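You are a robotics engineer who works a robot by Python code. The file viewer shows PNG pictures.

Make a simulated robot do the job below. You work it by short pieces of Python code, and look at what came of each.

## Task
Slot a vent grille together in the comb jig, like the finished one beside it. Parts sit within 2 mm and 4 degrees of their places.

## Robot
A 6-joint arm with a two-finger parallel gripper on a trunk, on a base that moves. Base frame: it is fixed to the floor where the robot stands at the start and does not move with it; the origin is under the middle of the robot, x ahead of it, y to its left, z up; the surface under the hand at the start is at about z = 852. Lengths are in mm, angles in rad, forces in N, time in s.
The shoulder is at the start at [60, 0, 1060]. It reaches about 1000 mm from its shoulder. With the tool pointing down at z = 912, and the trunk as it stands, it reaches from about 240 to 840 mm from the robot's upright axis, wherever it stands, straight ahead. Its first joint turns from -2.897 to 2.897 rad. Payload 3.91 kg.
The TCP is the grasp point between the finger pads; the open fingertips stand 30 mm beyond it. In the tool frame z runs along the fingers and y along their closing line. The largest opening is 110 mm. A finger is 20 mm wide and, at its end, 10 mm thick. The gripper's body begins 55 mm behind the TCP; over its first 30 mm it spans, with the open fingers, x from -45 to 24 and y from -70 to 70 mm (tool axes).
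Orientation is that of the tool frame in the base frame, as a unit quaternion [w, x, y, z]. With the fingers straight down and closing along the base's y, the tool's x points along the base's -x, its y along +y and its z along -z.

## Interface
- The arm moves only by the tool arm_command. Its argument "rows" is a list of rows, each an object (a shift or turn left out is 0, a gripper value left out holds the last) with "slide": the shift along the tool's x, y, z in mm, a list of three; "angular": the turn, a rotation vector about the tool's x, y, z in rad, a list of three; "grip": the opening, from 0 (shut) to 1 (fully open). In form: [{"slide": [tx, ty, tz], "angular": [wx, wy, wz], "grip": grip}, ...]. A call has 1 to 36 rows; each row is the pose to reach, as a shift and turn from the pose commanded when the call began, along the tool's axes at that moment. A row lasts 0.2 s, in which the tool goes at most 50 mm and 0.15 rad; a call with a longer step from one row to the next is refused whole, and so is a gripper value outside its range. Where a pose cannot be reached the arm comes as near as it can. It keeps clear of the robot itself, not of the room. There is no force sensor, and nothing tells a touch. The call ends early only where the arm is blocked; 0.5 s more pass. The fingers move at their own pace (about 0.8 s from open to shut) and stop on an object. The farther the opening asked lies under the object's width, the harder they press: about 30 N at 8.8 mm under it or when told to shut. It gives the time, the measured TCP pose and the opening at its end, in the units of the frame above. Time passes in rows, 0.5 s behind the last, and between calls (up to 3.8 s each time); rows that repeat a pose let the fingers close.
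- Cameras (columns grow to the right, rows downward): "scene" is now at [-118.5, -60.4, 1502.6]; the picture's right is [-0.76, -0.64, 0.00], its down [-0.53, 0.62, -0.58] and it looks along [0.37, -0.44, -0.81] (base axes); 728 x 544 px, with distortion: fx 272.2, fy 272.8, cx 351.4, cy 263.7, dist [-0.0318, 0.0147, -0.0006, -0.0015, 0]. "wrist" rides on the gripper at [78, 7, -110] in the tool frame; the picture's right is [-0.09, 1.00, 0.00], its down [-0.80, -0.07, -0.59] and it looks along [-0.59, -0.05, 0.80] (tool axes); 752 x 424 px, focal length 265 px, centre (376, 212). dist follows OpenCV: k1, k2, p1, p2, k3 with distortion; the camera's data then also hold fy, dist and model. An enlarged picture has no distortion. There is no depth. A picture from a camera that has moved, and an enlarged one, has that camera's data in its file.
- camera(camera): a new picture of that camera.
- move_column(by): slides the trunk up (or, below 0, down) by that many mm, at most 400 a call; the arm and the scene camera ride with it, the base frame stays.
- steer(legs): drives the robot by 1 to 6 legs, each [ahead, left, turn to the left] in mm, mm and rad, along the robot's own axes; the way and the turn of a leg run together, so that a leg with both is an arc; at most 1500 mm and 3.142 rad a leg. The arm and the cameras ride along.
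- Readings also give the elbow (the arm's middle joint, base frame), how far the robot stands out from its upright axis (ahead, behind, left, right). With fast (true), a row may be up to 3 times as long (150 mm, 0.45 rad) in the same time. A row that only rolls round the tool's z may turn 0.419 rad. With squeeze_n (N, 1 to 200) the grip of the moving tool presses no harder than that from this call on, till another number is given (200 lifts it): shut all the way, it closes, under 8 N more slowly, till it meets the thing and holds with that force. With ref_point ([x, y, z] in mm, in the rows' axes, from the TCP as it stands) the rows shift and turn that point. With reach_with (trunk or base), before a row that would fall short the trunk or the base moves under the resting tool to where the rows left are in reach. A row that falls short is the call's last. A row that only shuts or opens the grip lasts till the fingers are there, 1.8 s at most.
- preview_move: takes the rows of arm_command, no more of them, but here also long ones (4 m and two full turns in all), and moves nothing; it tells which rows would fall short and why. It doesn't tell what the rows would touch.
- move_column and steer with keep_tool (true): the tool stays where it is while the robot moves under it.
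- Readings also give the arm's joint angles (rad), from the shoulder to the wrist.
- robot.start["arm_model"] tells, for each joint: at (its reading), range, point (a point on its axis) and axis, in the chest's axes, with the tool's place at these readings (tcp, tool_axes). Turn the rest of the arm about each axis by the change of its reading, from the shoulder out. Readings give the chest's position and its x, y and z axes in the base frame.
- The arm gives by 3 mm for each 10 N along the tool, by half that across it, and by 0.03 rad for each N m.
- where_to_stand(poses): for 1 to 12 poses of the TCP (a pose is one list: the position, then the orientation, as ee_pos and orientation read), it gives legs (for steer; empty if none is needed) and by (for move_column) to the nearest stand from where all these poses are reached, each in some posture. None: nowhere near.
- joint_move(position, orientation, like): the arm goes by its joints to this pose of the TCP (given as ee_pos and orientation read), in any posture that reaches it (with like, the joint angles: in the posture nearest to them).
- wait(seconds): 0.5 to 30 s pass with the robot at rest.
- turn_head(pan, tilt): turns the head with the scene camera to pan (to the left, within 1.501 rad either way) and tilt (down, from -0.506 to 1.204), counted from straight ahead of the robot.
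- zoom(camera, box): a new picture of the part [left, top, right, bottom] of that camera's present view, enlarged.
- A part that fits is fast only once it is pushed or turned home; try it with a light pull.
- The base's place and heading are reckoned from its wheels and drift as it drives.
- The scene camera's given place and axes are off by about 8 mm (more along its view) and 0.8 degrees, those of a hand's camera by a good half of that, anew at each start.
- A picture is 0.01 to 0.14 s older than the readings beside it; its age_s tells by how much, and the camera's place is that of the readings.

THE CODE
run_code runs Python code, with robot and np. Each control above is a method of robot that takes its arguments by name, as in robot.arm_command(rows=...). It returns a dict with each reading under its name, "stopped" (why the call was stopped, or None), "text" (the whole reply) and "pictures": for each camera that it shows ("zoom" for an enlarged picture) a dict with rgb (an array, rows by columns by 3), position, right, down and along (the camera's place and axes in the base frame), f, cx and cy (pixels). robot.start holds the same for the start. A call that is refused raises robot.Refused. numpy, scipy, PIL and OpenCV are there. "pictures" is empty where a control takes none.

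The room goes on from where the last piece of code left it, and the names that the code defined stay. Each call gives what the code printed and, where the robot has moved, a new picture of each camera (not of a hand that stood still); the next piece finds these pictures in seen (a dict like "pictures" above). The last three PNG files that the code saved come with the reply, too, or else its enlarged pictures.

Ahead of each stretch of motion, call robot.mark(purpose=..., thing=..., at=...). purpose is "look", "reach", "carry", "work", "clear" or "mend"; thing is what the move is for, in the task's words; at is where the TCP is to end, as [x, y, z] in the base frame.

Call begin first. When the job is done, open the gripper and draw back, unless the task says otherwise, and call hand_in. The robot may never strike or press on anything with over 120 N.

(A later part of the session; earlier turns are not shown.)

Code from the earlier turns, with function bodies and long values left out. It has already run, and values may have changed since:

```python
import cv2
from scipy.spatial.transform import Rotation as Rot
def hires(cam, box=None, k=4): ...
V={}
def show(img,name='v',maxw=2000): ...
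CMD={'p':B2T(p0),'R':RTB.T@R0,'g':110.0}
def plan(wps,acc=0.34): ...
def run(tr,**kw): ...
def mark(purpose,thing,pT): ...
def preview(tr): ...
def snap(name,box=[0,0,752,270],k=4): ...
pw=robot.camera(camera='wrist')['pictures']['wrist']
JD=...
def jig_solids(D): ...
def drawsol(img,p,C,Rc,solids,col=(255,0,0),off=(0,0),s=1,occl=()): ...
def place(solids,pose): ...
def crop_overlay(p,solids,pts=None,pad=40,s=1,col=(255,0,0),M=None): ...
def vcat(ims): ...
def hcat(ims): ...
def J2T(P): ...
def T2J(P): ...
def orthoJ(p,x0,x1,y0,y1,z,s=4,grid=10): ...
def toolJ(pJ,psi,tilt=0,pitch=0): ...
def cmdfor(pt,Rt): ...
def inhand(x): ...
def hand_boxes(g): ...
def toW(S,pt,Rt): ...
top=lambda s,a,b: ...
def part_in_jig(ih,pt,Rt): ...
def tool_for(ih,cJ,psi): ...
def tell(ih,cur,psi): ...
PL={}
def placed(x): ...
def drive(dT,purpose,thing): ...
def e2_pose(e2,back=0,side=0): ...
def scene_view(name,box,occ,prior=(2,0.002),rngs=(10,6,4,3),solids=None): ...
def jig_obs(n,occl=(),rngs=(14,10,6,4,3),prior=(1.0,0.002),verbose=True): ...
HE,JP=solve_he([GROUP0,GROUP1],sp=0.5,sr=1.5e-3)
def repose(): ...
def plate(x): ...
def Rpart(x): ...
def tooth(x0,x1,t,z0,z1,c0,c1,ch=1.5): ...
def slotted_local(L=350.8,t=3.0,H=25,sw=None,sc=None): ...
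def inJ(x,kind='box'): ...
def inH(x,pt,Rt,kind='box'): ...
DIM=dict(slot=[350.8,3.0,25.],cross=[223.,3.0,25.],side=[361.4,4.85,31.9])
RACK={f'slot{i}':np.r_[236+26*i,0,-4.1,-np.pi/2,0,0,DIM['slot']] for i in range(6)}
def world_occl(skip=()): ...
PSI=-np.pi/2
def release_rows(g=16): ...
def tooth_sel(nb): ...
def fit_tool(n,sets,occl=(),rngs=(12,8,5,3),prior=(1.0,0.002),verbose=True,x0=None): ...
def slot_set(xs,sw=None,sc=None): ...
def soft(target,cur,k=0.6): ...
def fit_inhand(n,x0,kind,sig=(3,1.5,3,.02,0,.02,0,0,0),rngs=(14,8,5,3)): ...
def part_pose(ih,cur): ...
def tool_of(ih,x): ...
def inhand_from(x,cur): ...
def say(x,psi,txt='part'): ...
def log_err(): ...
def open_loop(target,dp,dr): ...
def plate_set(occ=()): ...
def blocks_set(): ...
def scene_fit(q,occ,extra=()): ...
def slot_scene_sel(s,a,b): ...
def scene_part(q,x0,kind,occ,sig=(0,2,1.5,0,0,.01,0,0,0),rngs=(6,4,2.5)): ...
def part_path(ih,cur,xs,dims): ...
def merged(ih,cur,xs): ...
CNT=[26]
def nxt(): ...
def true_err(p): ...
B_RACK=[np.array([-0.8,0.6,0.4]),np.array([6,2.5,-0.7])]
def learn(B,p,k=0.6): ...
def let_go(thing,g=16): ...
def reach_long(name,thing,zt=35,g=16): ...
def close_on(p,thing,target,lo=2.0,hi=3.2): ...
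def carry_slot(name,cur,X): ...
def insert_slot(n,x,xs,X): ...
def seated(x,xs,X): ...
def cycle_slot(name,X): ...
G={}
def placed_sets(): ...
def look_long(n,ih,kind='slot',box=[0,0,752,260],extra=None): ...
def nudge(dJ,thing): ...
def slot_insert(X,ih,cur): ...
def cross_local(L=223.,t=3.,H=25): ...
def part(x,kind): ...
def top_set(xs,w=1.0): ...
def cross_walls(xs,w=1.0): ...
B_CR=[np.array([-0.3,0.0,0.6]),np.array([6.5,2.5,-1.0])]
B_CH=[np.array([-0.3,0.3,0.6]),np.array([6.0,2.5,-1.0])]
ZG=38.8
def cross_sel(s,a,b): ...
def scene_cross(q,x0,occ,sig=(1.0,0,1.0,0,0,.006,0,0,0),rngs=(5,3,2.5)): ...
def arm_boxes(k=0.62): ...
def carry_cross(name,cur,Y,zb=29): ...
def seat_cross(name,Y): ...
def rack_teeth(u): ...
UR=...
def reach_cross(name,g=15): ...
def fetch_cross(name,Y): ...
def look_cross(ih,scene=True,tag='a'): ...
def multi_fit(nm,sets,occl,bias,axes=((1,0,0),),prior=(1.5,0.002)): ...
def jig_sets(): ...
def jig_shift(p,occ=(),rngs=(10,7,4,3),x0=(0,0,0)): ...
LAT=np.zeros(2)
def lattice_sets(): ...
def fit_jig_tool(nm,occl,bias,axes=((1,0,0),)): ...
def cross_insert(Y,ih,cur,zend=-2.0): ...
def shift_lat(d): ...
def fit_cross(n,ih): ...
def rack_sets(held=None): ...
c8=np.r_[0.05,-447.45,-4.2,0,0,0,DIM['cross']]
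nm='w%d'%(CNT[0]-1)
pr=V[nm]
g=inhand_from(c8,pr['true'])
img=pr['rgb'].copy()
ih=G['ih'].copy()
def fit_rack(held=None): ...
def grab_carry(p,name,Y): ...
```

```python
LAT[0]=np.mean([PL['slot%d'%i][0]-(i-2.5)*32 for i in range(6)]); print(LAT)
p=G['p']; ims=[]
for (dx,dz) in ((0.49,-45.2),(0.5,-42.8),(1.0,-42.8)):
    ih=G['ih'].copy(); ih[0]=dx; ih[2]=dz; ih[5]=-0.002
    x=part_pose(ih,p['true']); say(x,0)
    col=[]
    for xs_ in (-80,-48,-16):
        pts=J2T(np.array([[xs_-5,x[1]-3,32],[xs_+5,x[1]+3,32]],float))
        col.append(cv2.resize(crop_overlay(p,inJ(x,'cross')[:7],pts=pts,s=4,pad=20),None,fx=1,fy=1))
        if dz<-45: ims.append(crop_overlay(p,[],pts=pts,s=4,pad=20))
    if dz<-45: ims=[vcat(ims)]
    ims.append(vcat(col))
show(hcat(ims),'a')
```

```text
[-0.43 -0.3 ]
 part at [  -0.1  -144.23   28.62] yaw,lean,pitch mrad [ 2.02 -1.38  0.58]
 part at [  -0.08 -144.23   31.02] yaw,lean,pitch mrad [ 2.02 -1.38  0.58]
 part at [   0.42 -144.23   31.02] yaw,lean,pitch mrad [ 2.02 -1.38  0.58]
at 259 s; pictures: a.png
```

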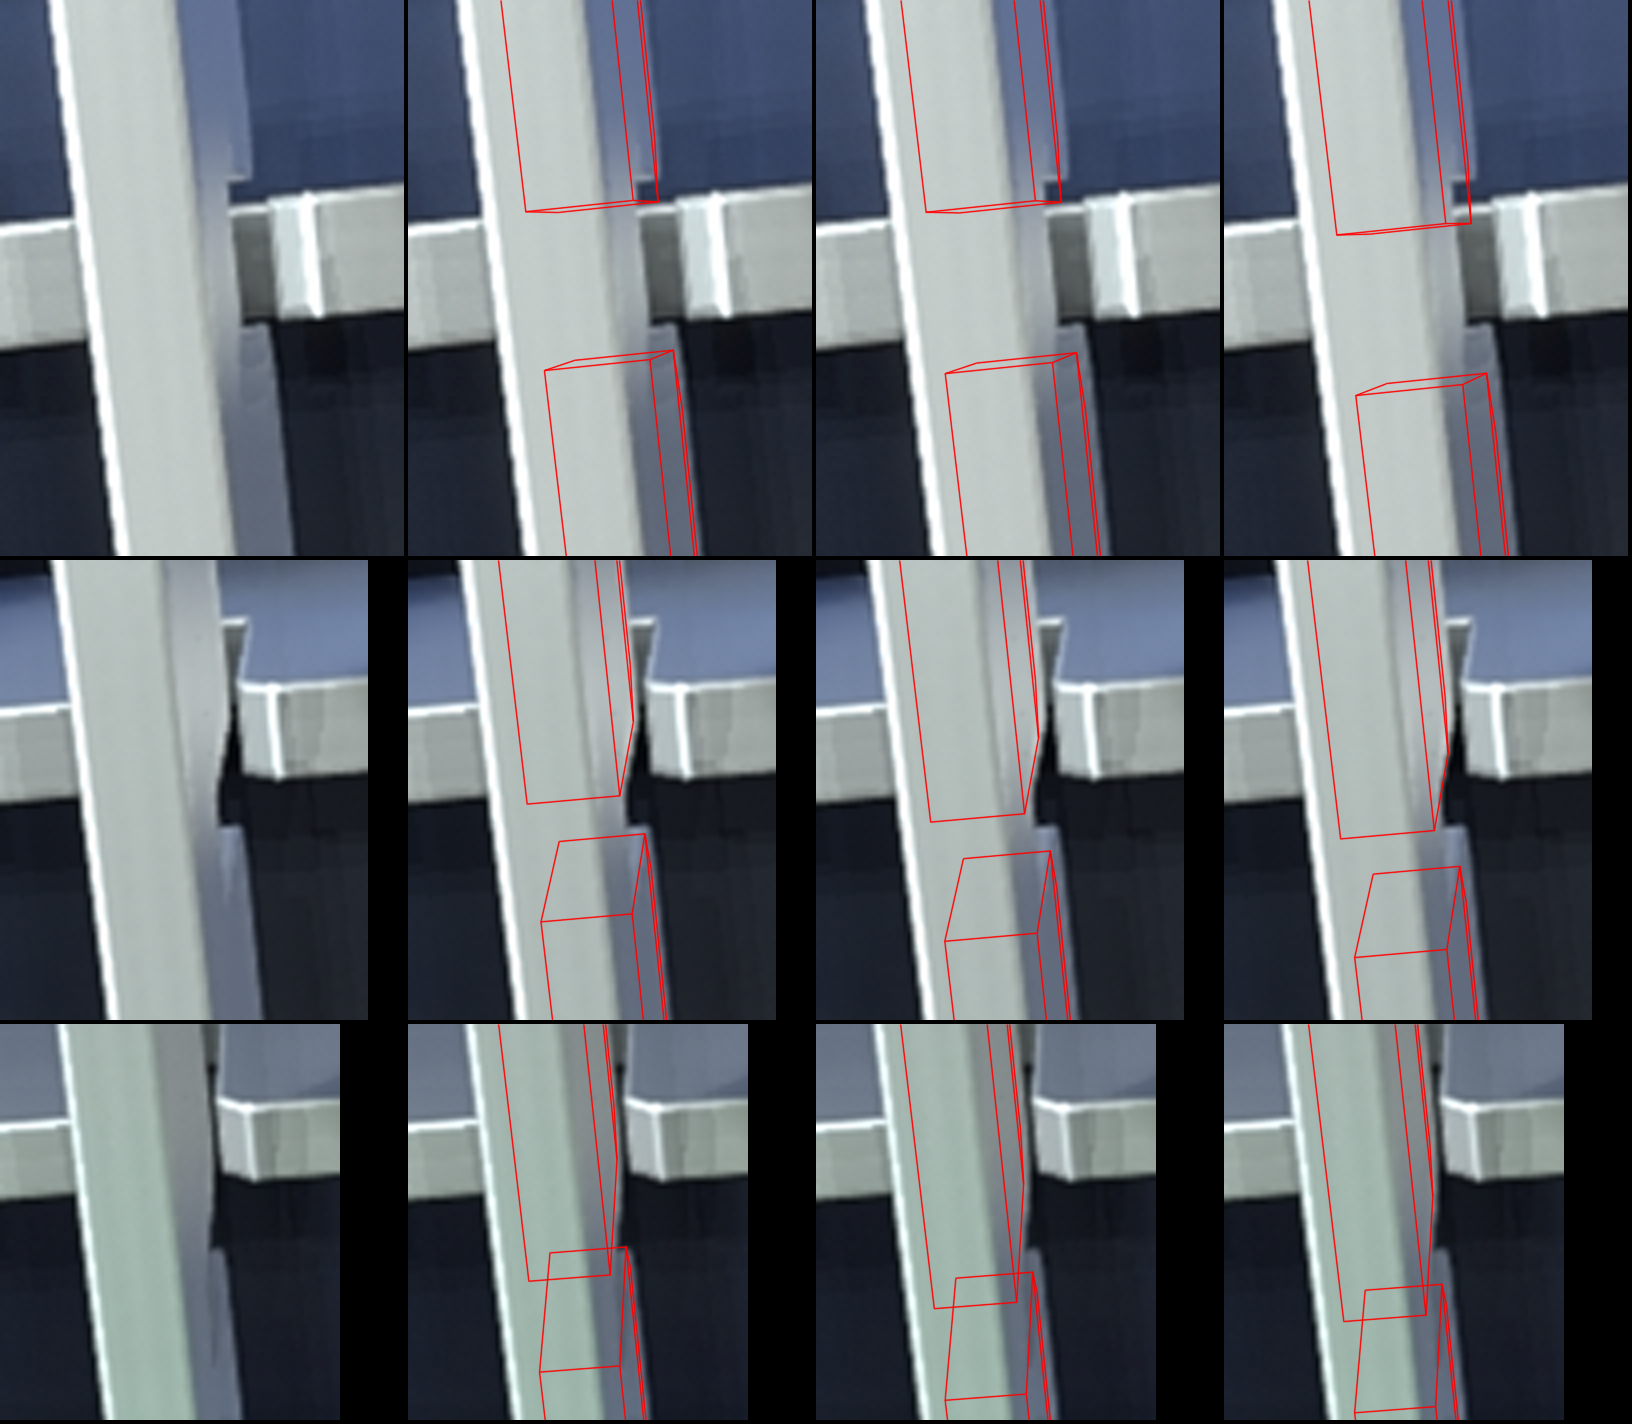

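```python
ih=G['ih'].copy(); ih[0]=-0.1; ih[2]=-43.4; ih[5]=-0.002; G['ih']=ih; G['x']=part_pose(ih,G['p']['true']); say(G['x'],0)
seat_cross('cross9',-144)
q=hires('scene',[300,190,440,335],6); show(q['rgb'],'a')
```

```text
part at [  -0.68 -144.23   30.42] yaw,lean,pitch mrad [ 2.02 -1.38  0.58]
t 261.2 stopped None tcp [420.51 243.89 895.1 ] err [-1.79  0.36  0.64] rot err mrad [6.27 2.41 5.23] grip 1.9 J [1.051, 0.661, 0.0, 1.904, -0.005, 0.576, -0.176]
["joints allow a turn about the tool's z of: [3.142, -2.793]"]
 in hand [ -0.1    0.04 -43.4 ] yaw,lean,pitch [ 2.32  0.   -2.  ] n 336 mad 0.32 sd [0.   0.02 0.  ] [0.34 0.   0.  ]
 tool fit n [1531, 1027] mad 0.27 true-read [ 1.43 -0.19  0.81] [-0.57  2.36 -2.29] sd [0.01 0.02 0.04 0.31 0.46 0.13]
 lattice offset [-0.43 -0.3 ] n 209 mad 0.98
 wrist: strip at [  -0.37 -144.51   -0.28] yaw,lean,pitch mrad [ 0.85 -1.13  1.52]
  true-cmd [-0.36  0.17  1.45] [5.71 4.76 2.93]
 scene fit n [71, 114] mad 0.19 [ 0.52  1.24 -1.97] [ 0.54  0.34 -1.69]
at 261 s; pictures: scene, wrist, seat.png, a.png
```

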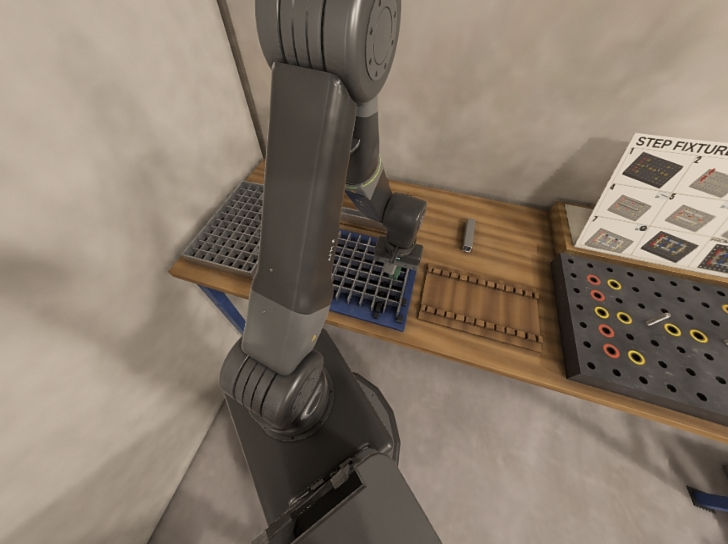

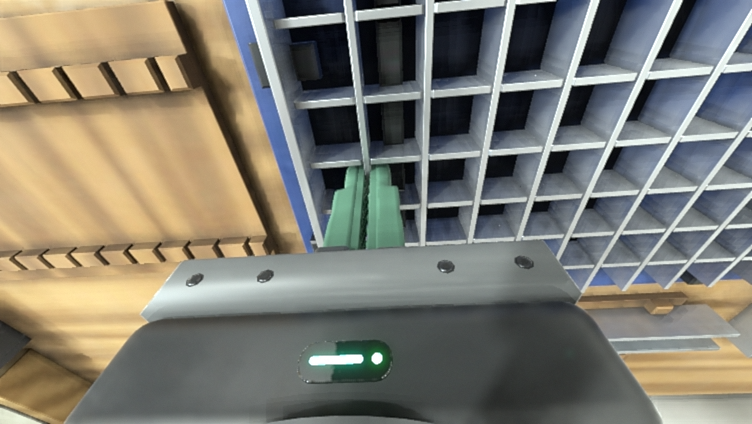

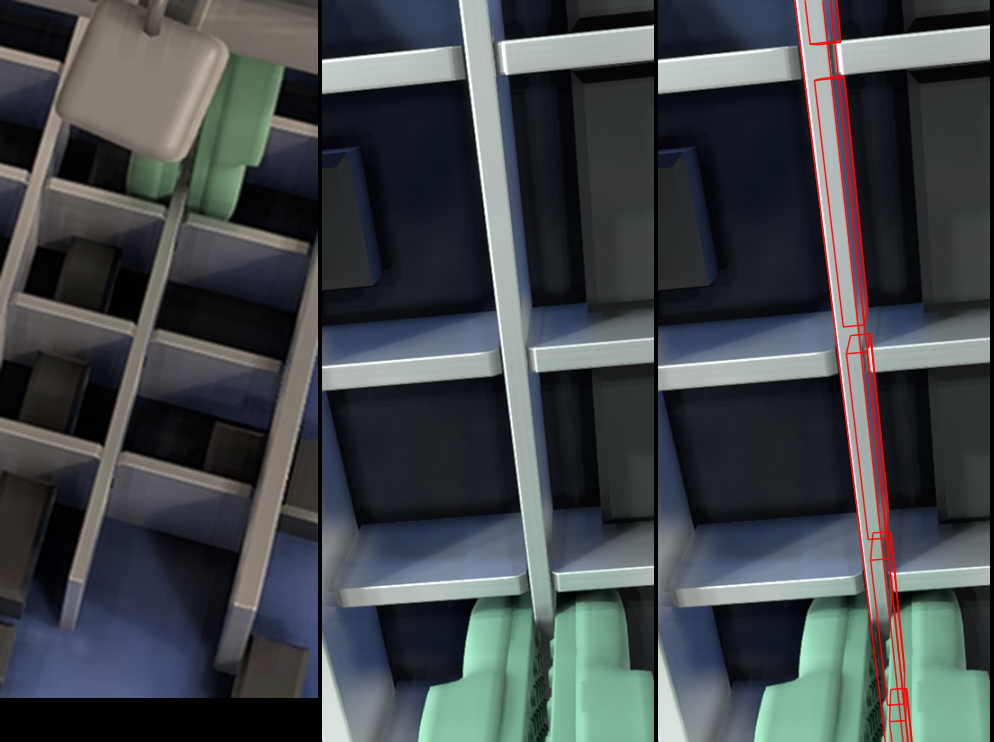

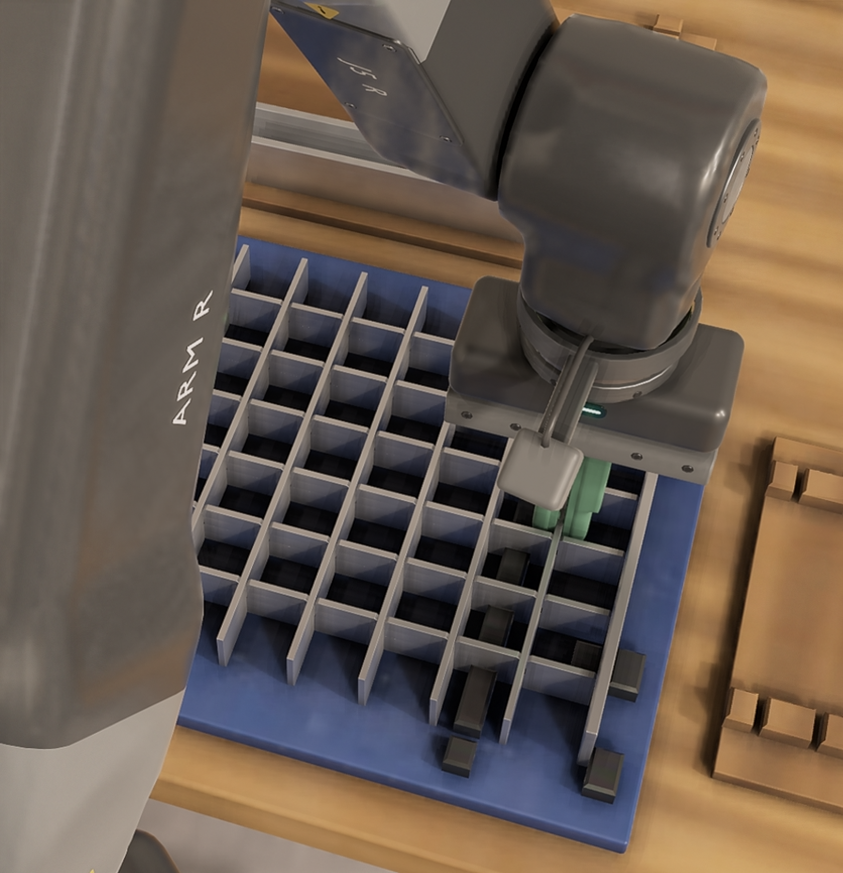

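```python
p=G['p']; q=hires('scene',[300,200,440,335],6)
occ=toW(hand_boxes(3),*p['true'])+arm_boxes(0.66)
scene_fit(q,occ+world_occl(),extra=[dict(top_set([v for k,v in PL.items() if k.startswith('cross')],1))])
a=orthoJ(q,-135,-95,-200,30,25,s=8,grid=5); b=orthoJ(q,-135,-95,-200,30,0,s=8,grid=5); c=orthoJ(q,-135,-95,-200,30,8.5,s=8,grid=5)
for im in (a,b,c):
    for xx in (-111.5,-116.5): 
        r_=int(round((-95-xx)*8-0.5)); im[r_,::4]=(0,255,0)
show(vcat([a,b,c]),'a')
```

```text
scene fit n [74, 113, 0] mad 0.20 [ 0.56  1.52 -2.04] [ 0.82  0.35 -1.56]
at 261 s; pictures: a.png
```

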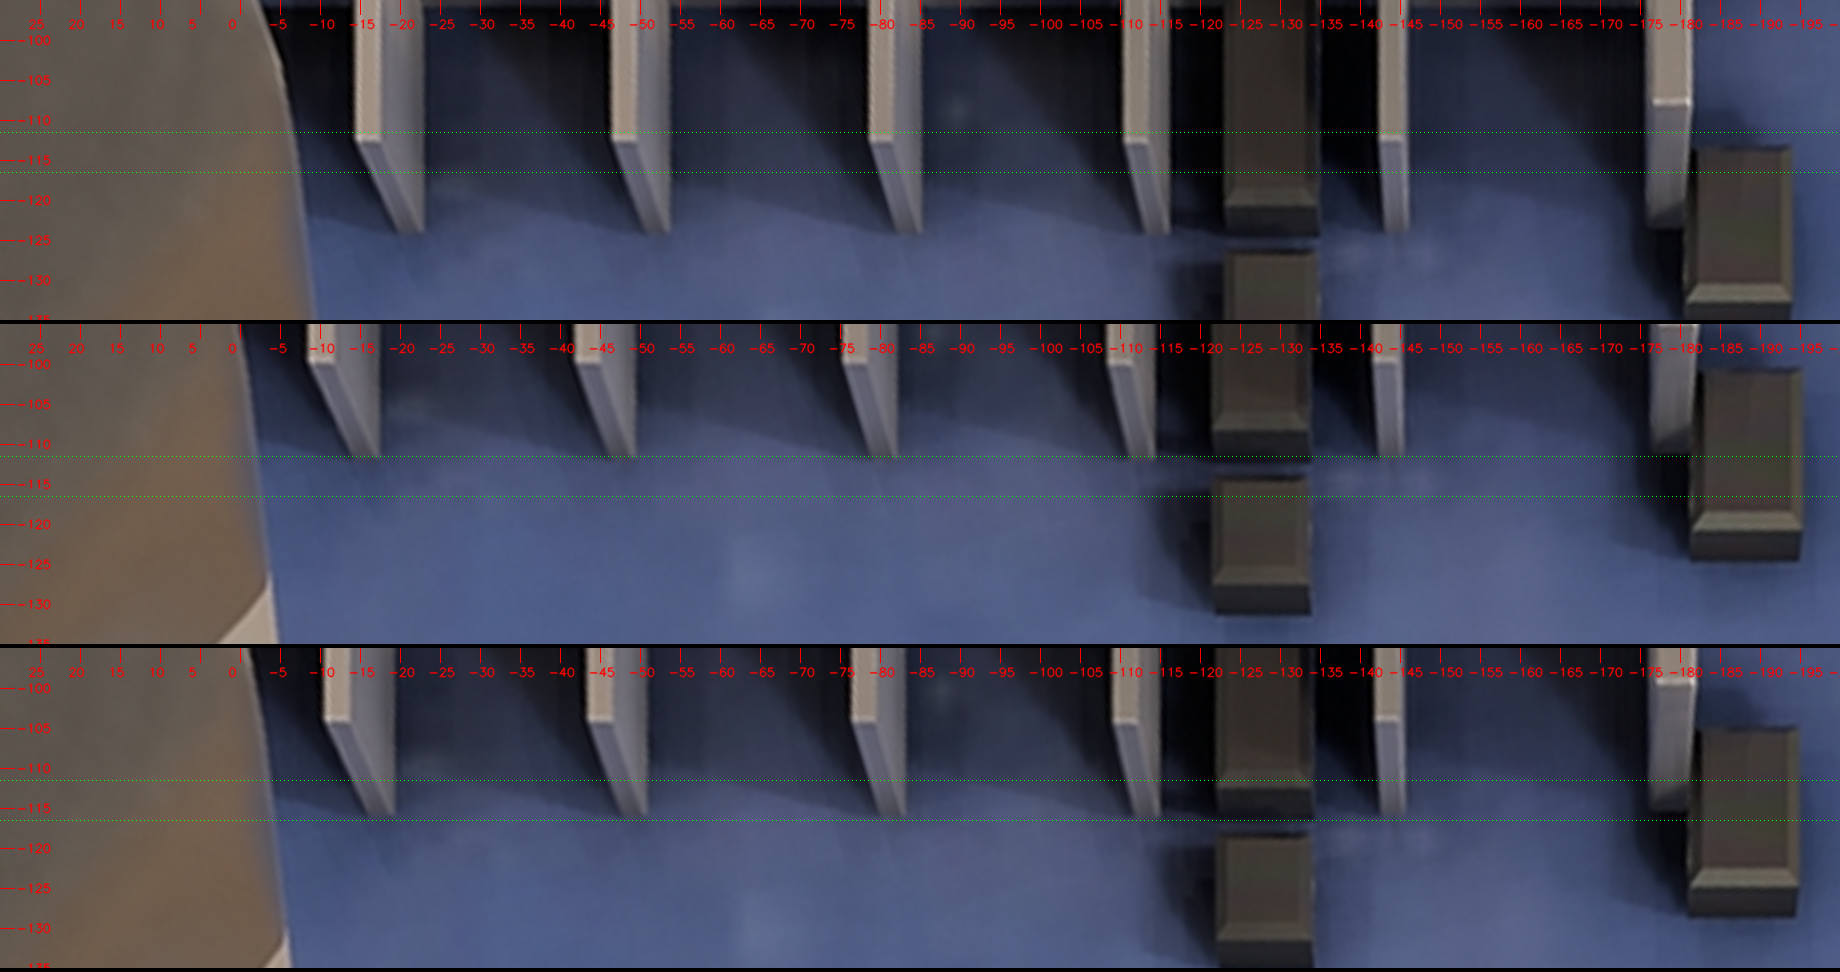

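```python
L=[]
for k,pp in V.items():
    if k.startswith('w') and 'true' in pp and 'pose' in pp:
        c=T2J(pp['true'][0]); C=T2J(pp['pose'][0]); L.append(k)
        if c[1]>-230 and len(L)<50: print(k,c.round(1),'cam',C.round(0),pp['rgb'].shape[:2])
```

```text
w12 [  -1.3 -188.9   67.1] cam [ -81. -168.  181.] (1000, 2608)
w13 [  -1.3 -188.3   52.7] cam [ -81. -168.  166.] (1000, 1848)
w14 [   3.5 -219.6  163.2] cam [ -76. -199.  277.] (1000, 1848)
w19 [ 25.8 129.6 167.2] cam [-55. 138. 281.] (1199, 3008)
w20 [  0.7 181.2  62.3] cam [-80. 191. 176.] (1000, 2240)
w21 [ -0.3 178.5  48.4] cam [-81. 190. 162.] (1000, 1879)
w22 [365.1   1.   64.1] cam [376.  81. 178.] (1040, 2240)
w24 [78.9  0.7 77. ] cam [ 89.  78. 193.] (1040, 3008)
w25 [80.2 -0.6 38.1] cam [ 92.  79. 152.] (1040, 3008)
w27 [340.5   1.   34.3] cam [352.  81. 148.] (832, 1504)
w28 [47.8  2.6 77.5] cam [ 59.  80. 193.] (1040, 3008)
w29 [48.1 -0.  39.1] cam [ 59.  80. 153.] (1040, 3008)
w30 [314.    0.3  34.8] cam [325.  81. 148.] (832, 1504)
w31 [16.3  1.1 78.1] cam [ 28.  79. 193.] (1040, 3008)
w32 [15.7  0.4 38.3] cam [ 27.  81. 152.] (1040, 3008)
w33 [286.9  -0.4  35.9] cam [297.  80. 149.] (832, 1504)
w34 [-15.6   0.3  79.6] cam [ -5.  79. 194.] (1040, 3008)
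w35 [-15.7  -0.5  39.3] cam [ -4.  80. 153.] (1040, 3008)
w36 [-15.7  -2.   39.5] cam [ -4.  78. 153.] (1040, 3008)
w37 [262.6  -0.4  35.1] cam [273.  80. 149.] (832, 1504)
w38 [-47.5  -0.4  79.2] cam [-36.  77. 195.] (1040, 3008)
w39 [-47.8  -0.3  39.2] cam [-37.  80. 153.] (1040, 3008)
w40 [-48.3  -0.7  39. ] cam [-37.  79. 153.] (1040, 3008)
w41 [236.8  -0.3  34.4] cam [248.  79. 149.] (832, 1504)
w42 [-79.8   1.4  78.3] cam [-68.  78. 194.] (1040, 3008)
w43 [-80.2  -1.6  39.2] cam [-70.  79. 153.] (1040, 3008)
w45 [  0.6 144.   70.4] cam [-80. 155. 184.] (1040, 2256)
w46 [  0.6 143.8  41.9] cam [-80. 155. 156.] (1040, 2256)
w47 [  0.5 143.7  44.7] cam [-80. 155. 158.] (1040, 2256)
w48 [  0.5 143.7  41.4] cam [-80. 155. 155.] (1040, 2256)
w49 [  0.5 143.8  42.6] cam [-80. 155. 156.] (1040, 2256)
w52 [  0.8 112.5  72.1] cam [-79. 124. 186.] (1040, 2256)
w53 [  0.5 111.4  42.3] cam [-80. 122. 156.] (1040, 2256)
w54 [  0.4 111.4  43.3] cam [-80. 123. 157.] (1040, 2256)
w58 [ 1.  80.  72.4] cam [-79.  91. 186.] (1040, 2256)
w59 [ 0.6 79.3 42.2] cam [-80.  90. 156.] (1040, 2256)
w62 [ 1.8 48.3 72. ] cam [-79.  59. 186.] (1040, 2256)
w63 [ 1.7 47.9 42.8] cam [-78.  58. 157.] (1040, 2256)
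w66 [-0.9 15.4 72. ] cam [-81.  26. 186.] (1040, 2256)
at 261 s; pictures: none, as the robot has not moved
```

```python
S0=place(jig_solids(JD),JP); ims=[]
for k,sx in (('w24',1),('w25',1),('w42',-1),('w43',-1)):
    pp=V[k]
    pts=J2T(np.array([[sx*100,-120,0],[sx*134,-120,0],[sx*100,-197,10],[sx*134,-197,10],[sx*100,-120,12],[sx*134,-120,12]],float))
    ims.append(vcat([crop_overlay(pp,[],pts=pts,s=3,pad=12),crop_overlay(pp,S0,pts=pts,s=3,pad=12)]))
show(hcat(ims),'a')
# widest wrist zoom now: comb at y=-128 is right below
pw=hires('wrist',[330,0,460,40],6); show(pw['rgb'],'b')
```

```text
Traceback (most recent call last):
  File "code111", line 5, in <module>
    ims.append(vcat([crop_overlay(pp,[],pts=pts,s=3,pad=12),crop_overlay(pp,S0,pts=pts,s=3,pad=12)]))
                     ~~~~~~~~~~~~^^^^^^^^^^^^^^^^^^^^^^^^^^
  File "code19", line 24, in crop_overlay
    if s!=1: img=cv2.resize(img,None,fx=s,fy=s,interpolation=cv2.INTER_CUBIC if s>1 else cv2.INTER_AREA)
                 ~~~~~~~~~~^^^^^^^^^^^^^^^^^^^^^^^^^^^^^^^^^^^^^^^^^^^^^^^^^^^^^^^^^^^^^^^^^^^^^^^^^^^^^
cv2.error: OpenCV(4.12.0) /io/opencv/modules/imgproc/src/resize.cpp:4208: error: (-215:Assertion failed) !ssize.empty() in function 'resize'
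at 261 s; pictures: none, as the robot has not moved
```

```python
ims=[]
for k in ('w24','w42','w19'):
    pp=V[k]; img=pp['rgb'].copy(); drawsol(img,pp,*pp['pose'],S0); ims.append(cv2.resize(img,None,fx=0.62,fy=0.62,interpolation=cv2.INTER_AREA))
show(vcat(ims),'a')
```

```text
at 261 s; pictures: none, as the robot has not moved
```

```python
for im,nm_ in zip(ims,'abc'): show(im,nm_)
```

```text
at 261 s; pictures: a.png, b.png, c.png
```

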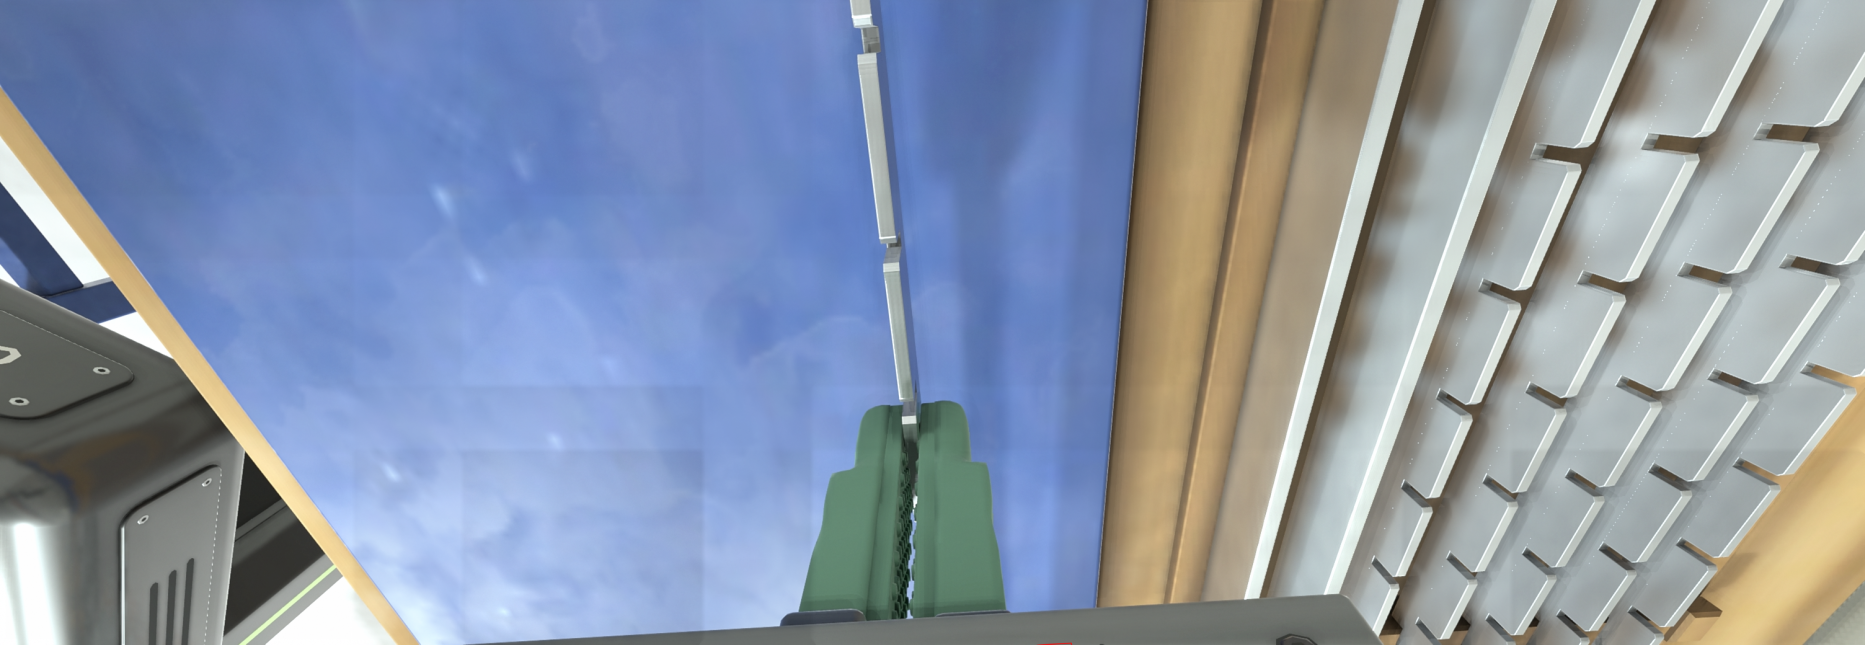

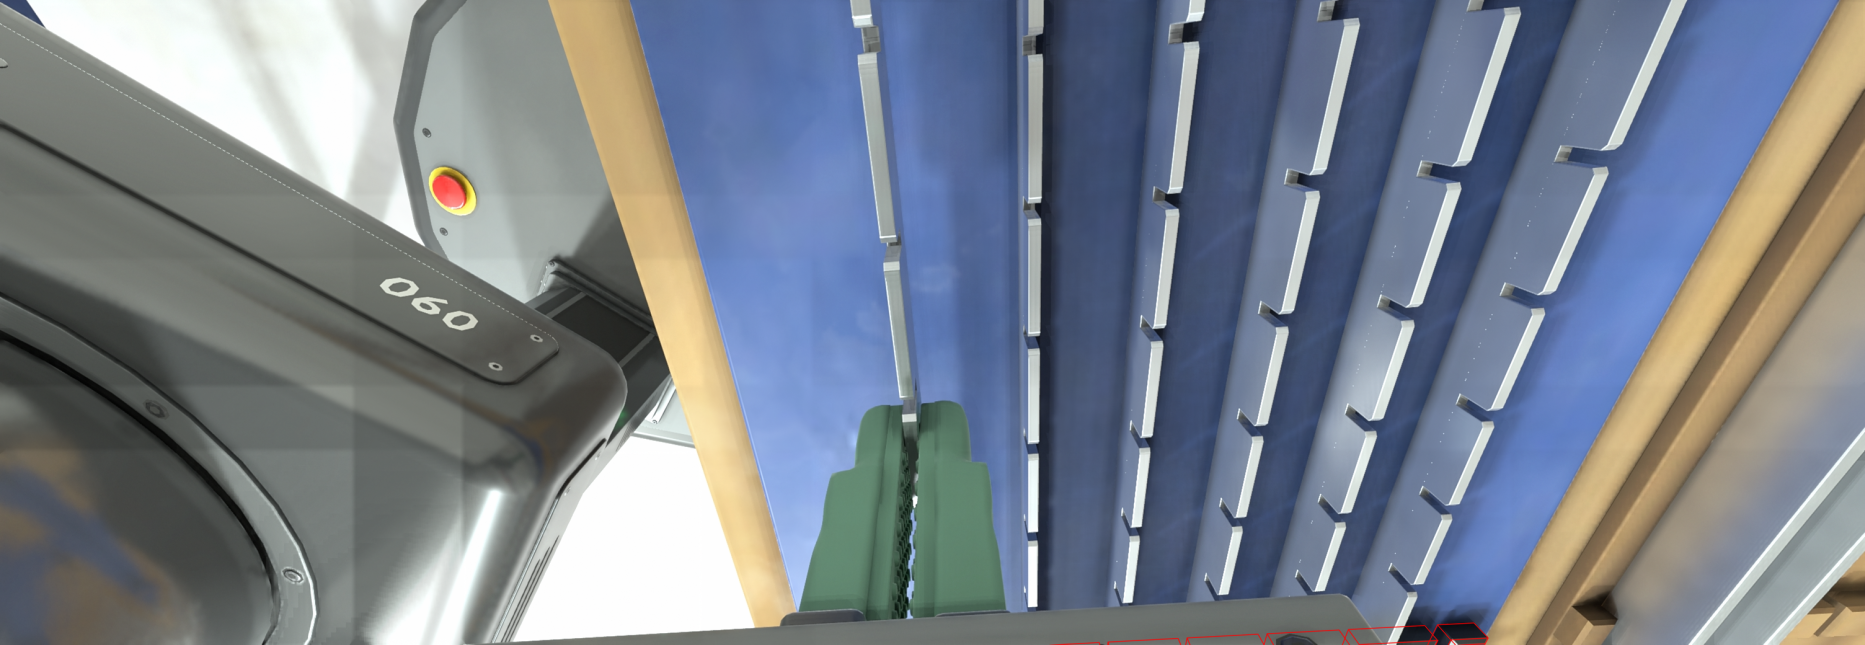

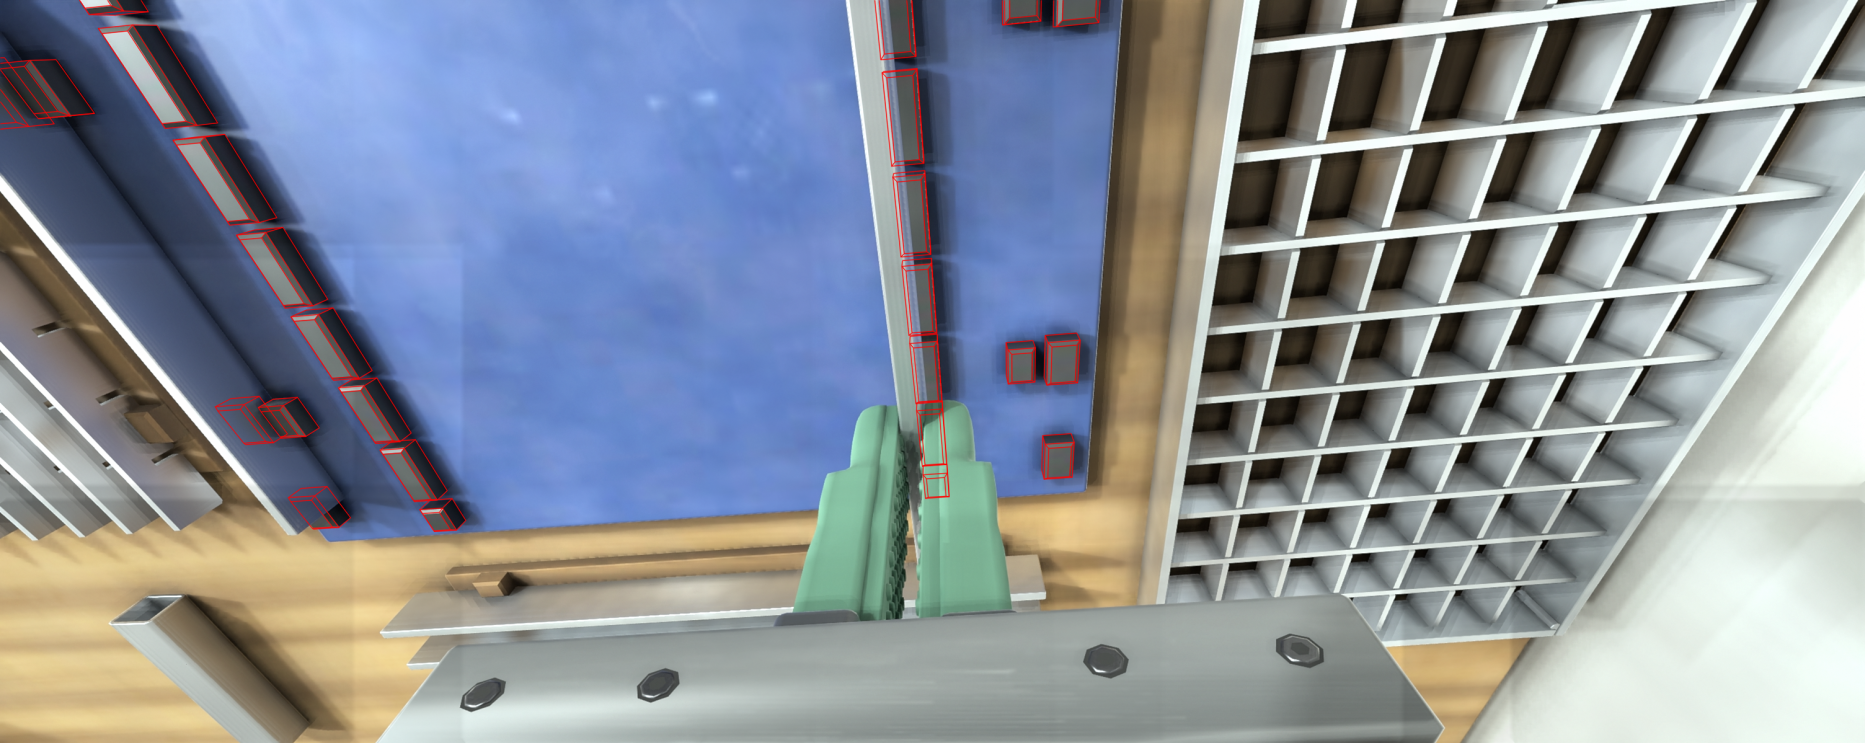

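```python
JB=dict(JD); JB.update(xo=114.5,wf=5.6,xt=131.0)
SB=place(jig_solids(JB),JP); rows=[]
for k,c in (('w19',[120,-128]),('w19',[114,188]),('w45',[120,-128]),('w52',[120,-128])):
    pp=V[k]; pts=J2T(np.array([[c[0]-18,c[1]-8,0],[c[0]+14,c[1]+8,0],[c[0]-18,c[1]+8,10],[c[0]+14,c[1]-8,10]],float))
    try: rows.append(hcat([crop_overlay(pp,s_,pts=pts,s=4,pad=6) for s_ in ([],S0,SB)]))
    except Exception as e: print(k,'out')
show(vcat(rows),'a')
```

```text
w45 out
at 261 s; pictures: a.png
```

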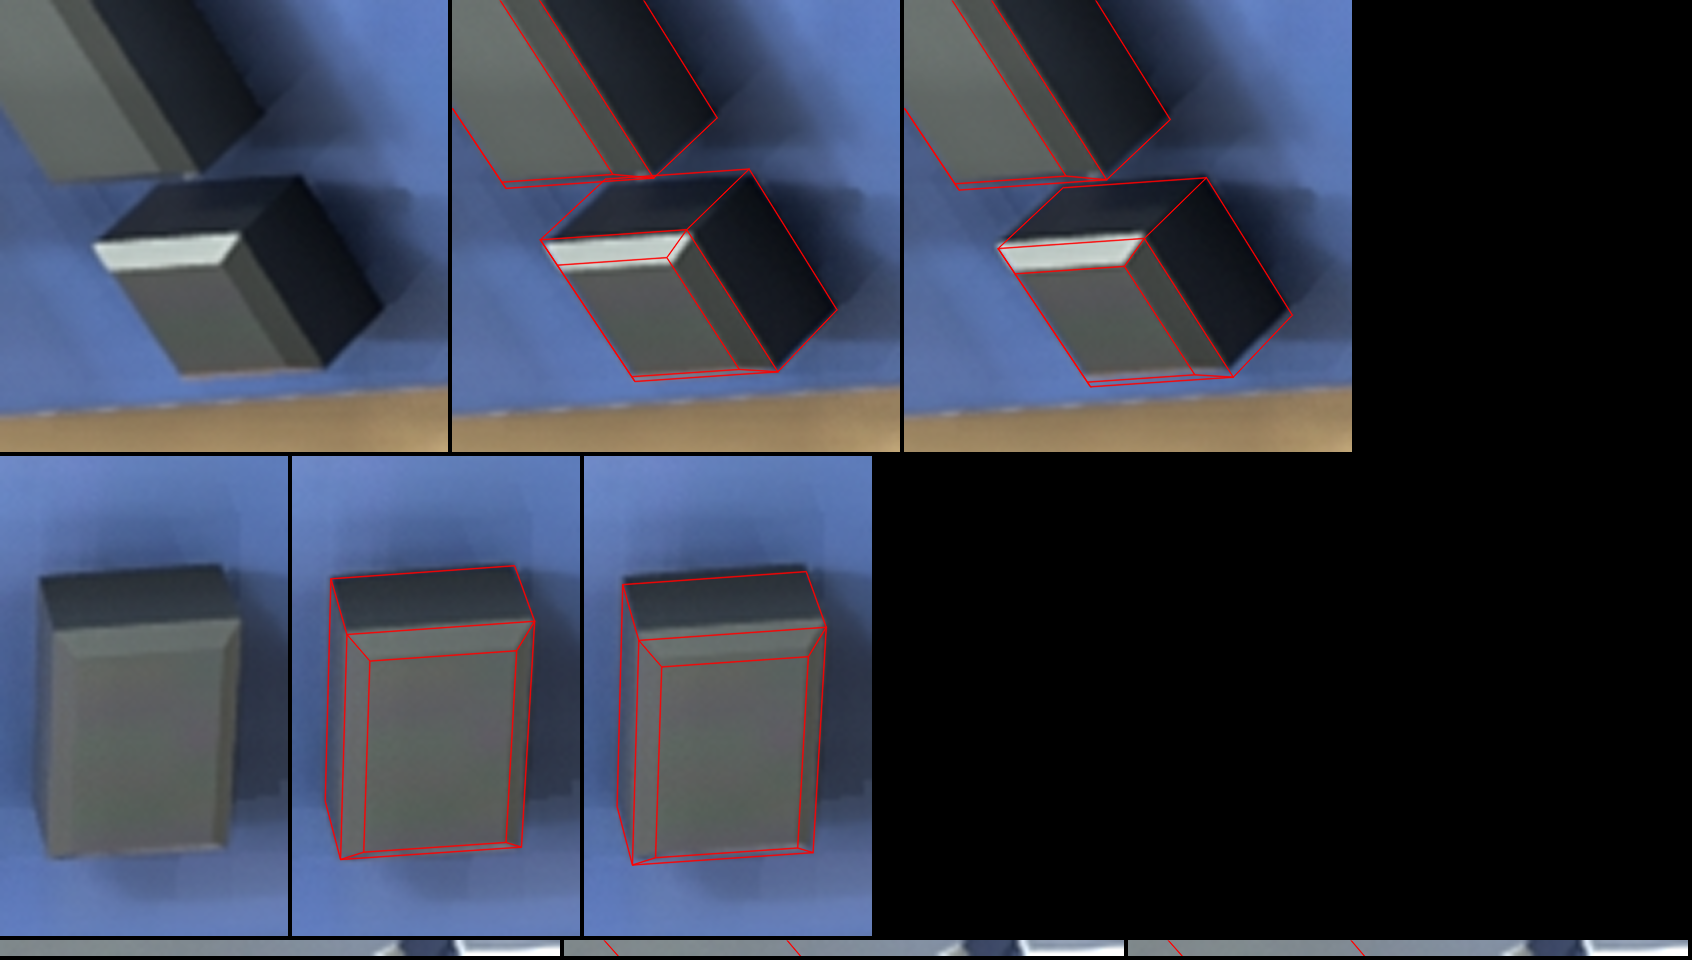

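```python
JD['wf']=5.5; JD['xt']=130.3
DIM['cross']=[222.2,3.0,25.0]
for k in PL:
    if k.startswith('cross'): PL[k][6]=222.2
def side_sets(held=None):
    xs=[RACK[k] for k in RACK if k.startswith('side') and k!=held]
    return jig_sets()+([top_set(xs,0.5)] if xs else [])
def fit_side_rack(held=None):
    n=nxt(); nm='w%d'%n; p=snap(nm,[0,0,564,260],4)
    multi_fit(nm,side_sets(held),[],B_RACK[0],axes=((1,0,0),(0,1,0)))
    print(' tool at',T2J(p['true'][0]),'true-cmd',*true_err(p)); return p
def reach_side(name,zt=35,g=16):
    X=RACK[name][0]; w=open_loop(toolJ([X,0,zt],PSI),*B_RACK); up=J2T([0,0,79])[2]
    tr=plan([dict(p=np.r_[CMD['p'][:2],up],g=g,v=22,b=12),dict(p=np.r_[w['p'][:2],up],R=w['R'],v=42,b=12),dict(p=w['p']+[0,0,12],v=16,b=0),dict(p=w['p'],v=10)])
    return tr,w
tr,w=reach_side('side0'); print(len(tr)); preview(tr)
for t in tr: print(T2J(t[0]).round(1), round(Rot.from_matrix(t[1]@tr[0][1].T).as_rotvec()[2],2))
```

```text
19
19 rows; every row is in reach
[   0.2 -144.7   48.9] 0.0
[   0.3 -144.7   68.7] -0.0
[   8.3 -138.5   78.6] -0.07
[  21.6 -128.    78.7] -0.18
[  36.4 -116.5   78.8] -0.31
[  51.2 -104.9   78.8] -0.43
[ 65.9 -93.4  78.8] -0.56
[ 80.7 -81.8  78.8] -0.68
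[ 95.5 -70.3  78.8] -0.81
[110.2 -58.7  78.9] -0.94
[125.  -47.2  78.9] -1.06
[139.8 -35.7  78.9] -1.19
[154.5 -24.1  78.9] -1.31
[169.  -12.8  78.9] -1.43
[179.4  -4.7  78.1] -1.52
[184.4  -0.7  68.1] -1.57
[184.4  -0.7  52.6] -1.57
[184.4  -0.7  41.4] -1.57
[184.4  -0.6  34.9] -1.57
at 261 s; pictures: scene, wrist
```

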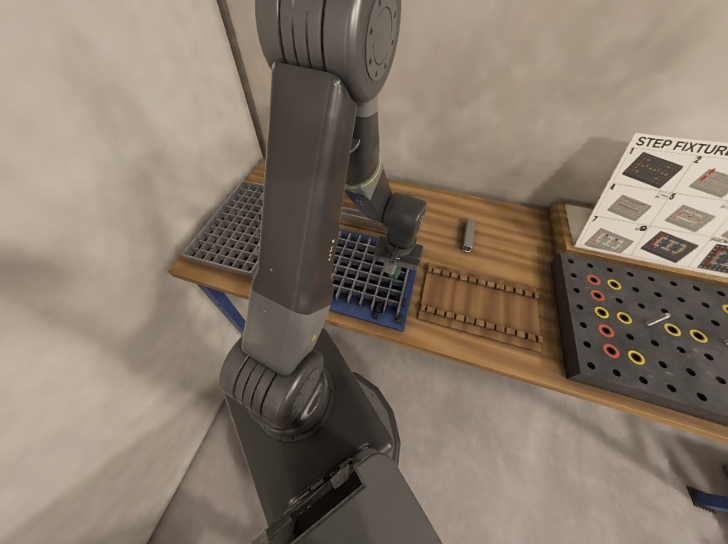

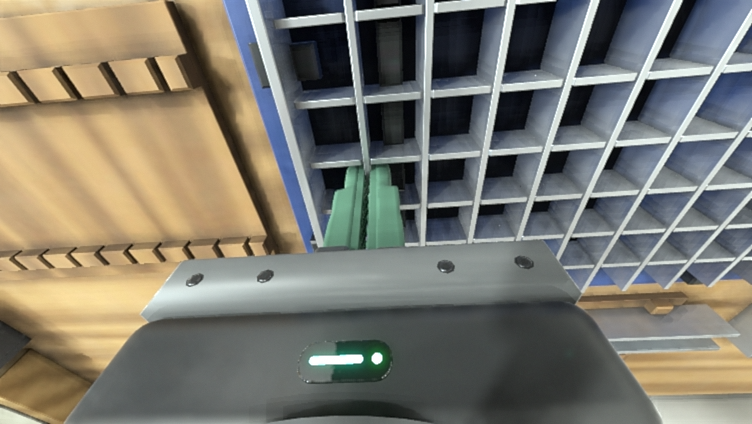

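```python
let_go('cross strip',15)
tr,w=reach_side('side0'); mark('reach','side strip',w['p']); r=run(tr); assert not r['stopped']
p=fit_side_rack()
img=p['rgb'].copy(); drawsol(img,p,*p['pose'],[placed(v) for k,v in list(PL.items())+list(RACK.items()) if k.startswith(('cross','side'))]); show(img,'a')
q=hires('scene',[290,180,430,335],6); show(q['rgb'],'b')
```

```text
t 262.4 stopped None tcp [421.43 243.11 894.3 ] err [-0.87 -0.42 -0.16] rot err mrad [7.24 5.06 2.57] grip 15.2 J [1.052, 0.665, 0.0, 1.902, -0.005, 0.574, -0.176]
["joints allow a turn about the tool's z of: [3.142, -2.793]"]
t 267.2 stopped None tcp [604.6  388.64 888.3 ] err [-1.36  0.43  0.83] rot err mrad [6.85 5.56 4.61] grip 15.2 J [0.73, 0.892, 0.0, 1.4, -0.005, 0.853, 1.709]
["joints allow a turn about the tool's z of: [1.222, -4.712]"]
 tool fit n [14, 0, 1094, 0, 681, 399] mad 0.27 true-read [ 0.11 -0.31  0.21] [-1.18 -1.24 -1.49] sd [0.02 0.04 0.05 0.34 0.24 0.27]
 tool at [183.19  -0.52  35.98] true-cmd [-1.25  0.12  1.04] [5.68 4.31 3.12]
at 267 s; pictures: scene, wrist, a.png, b.png
```

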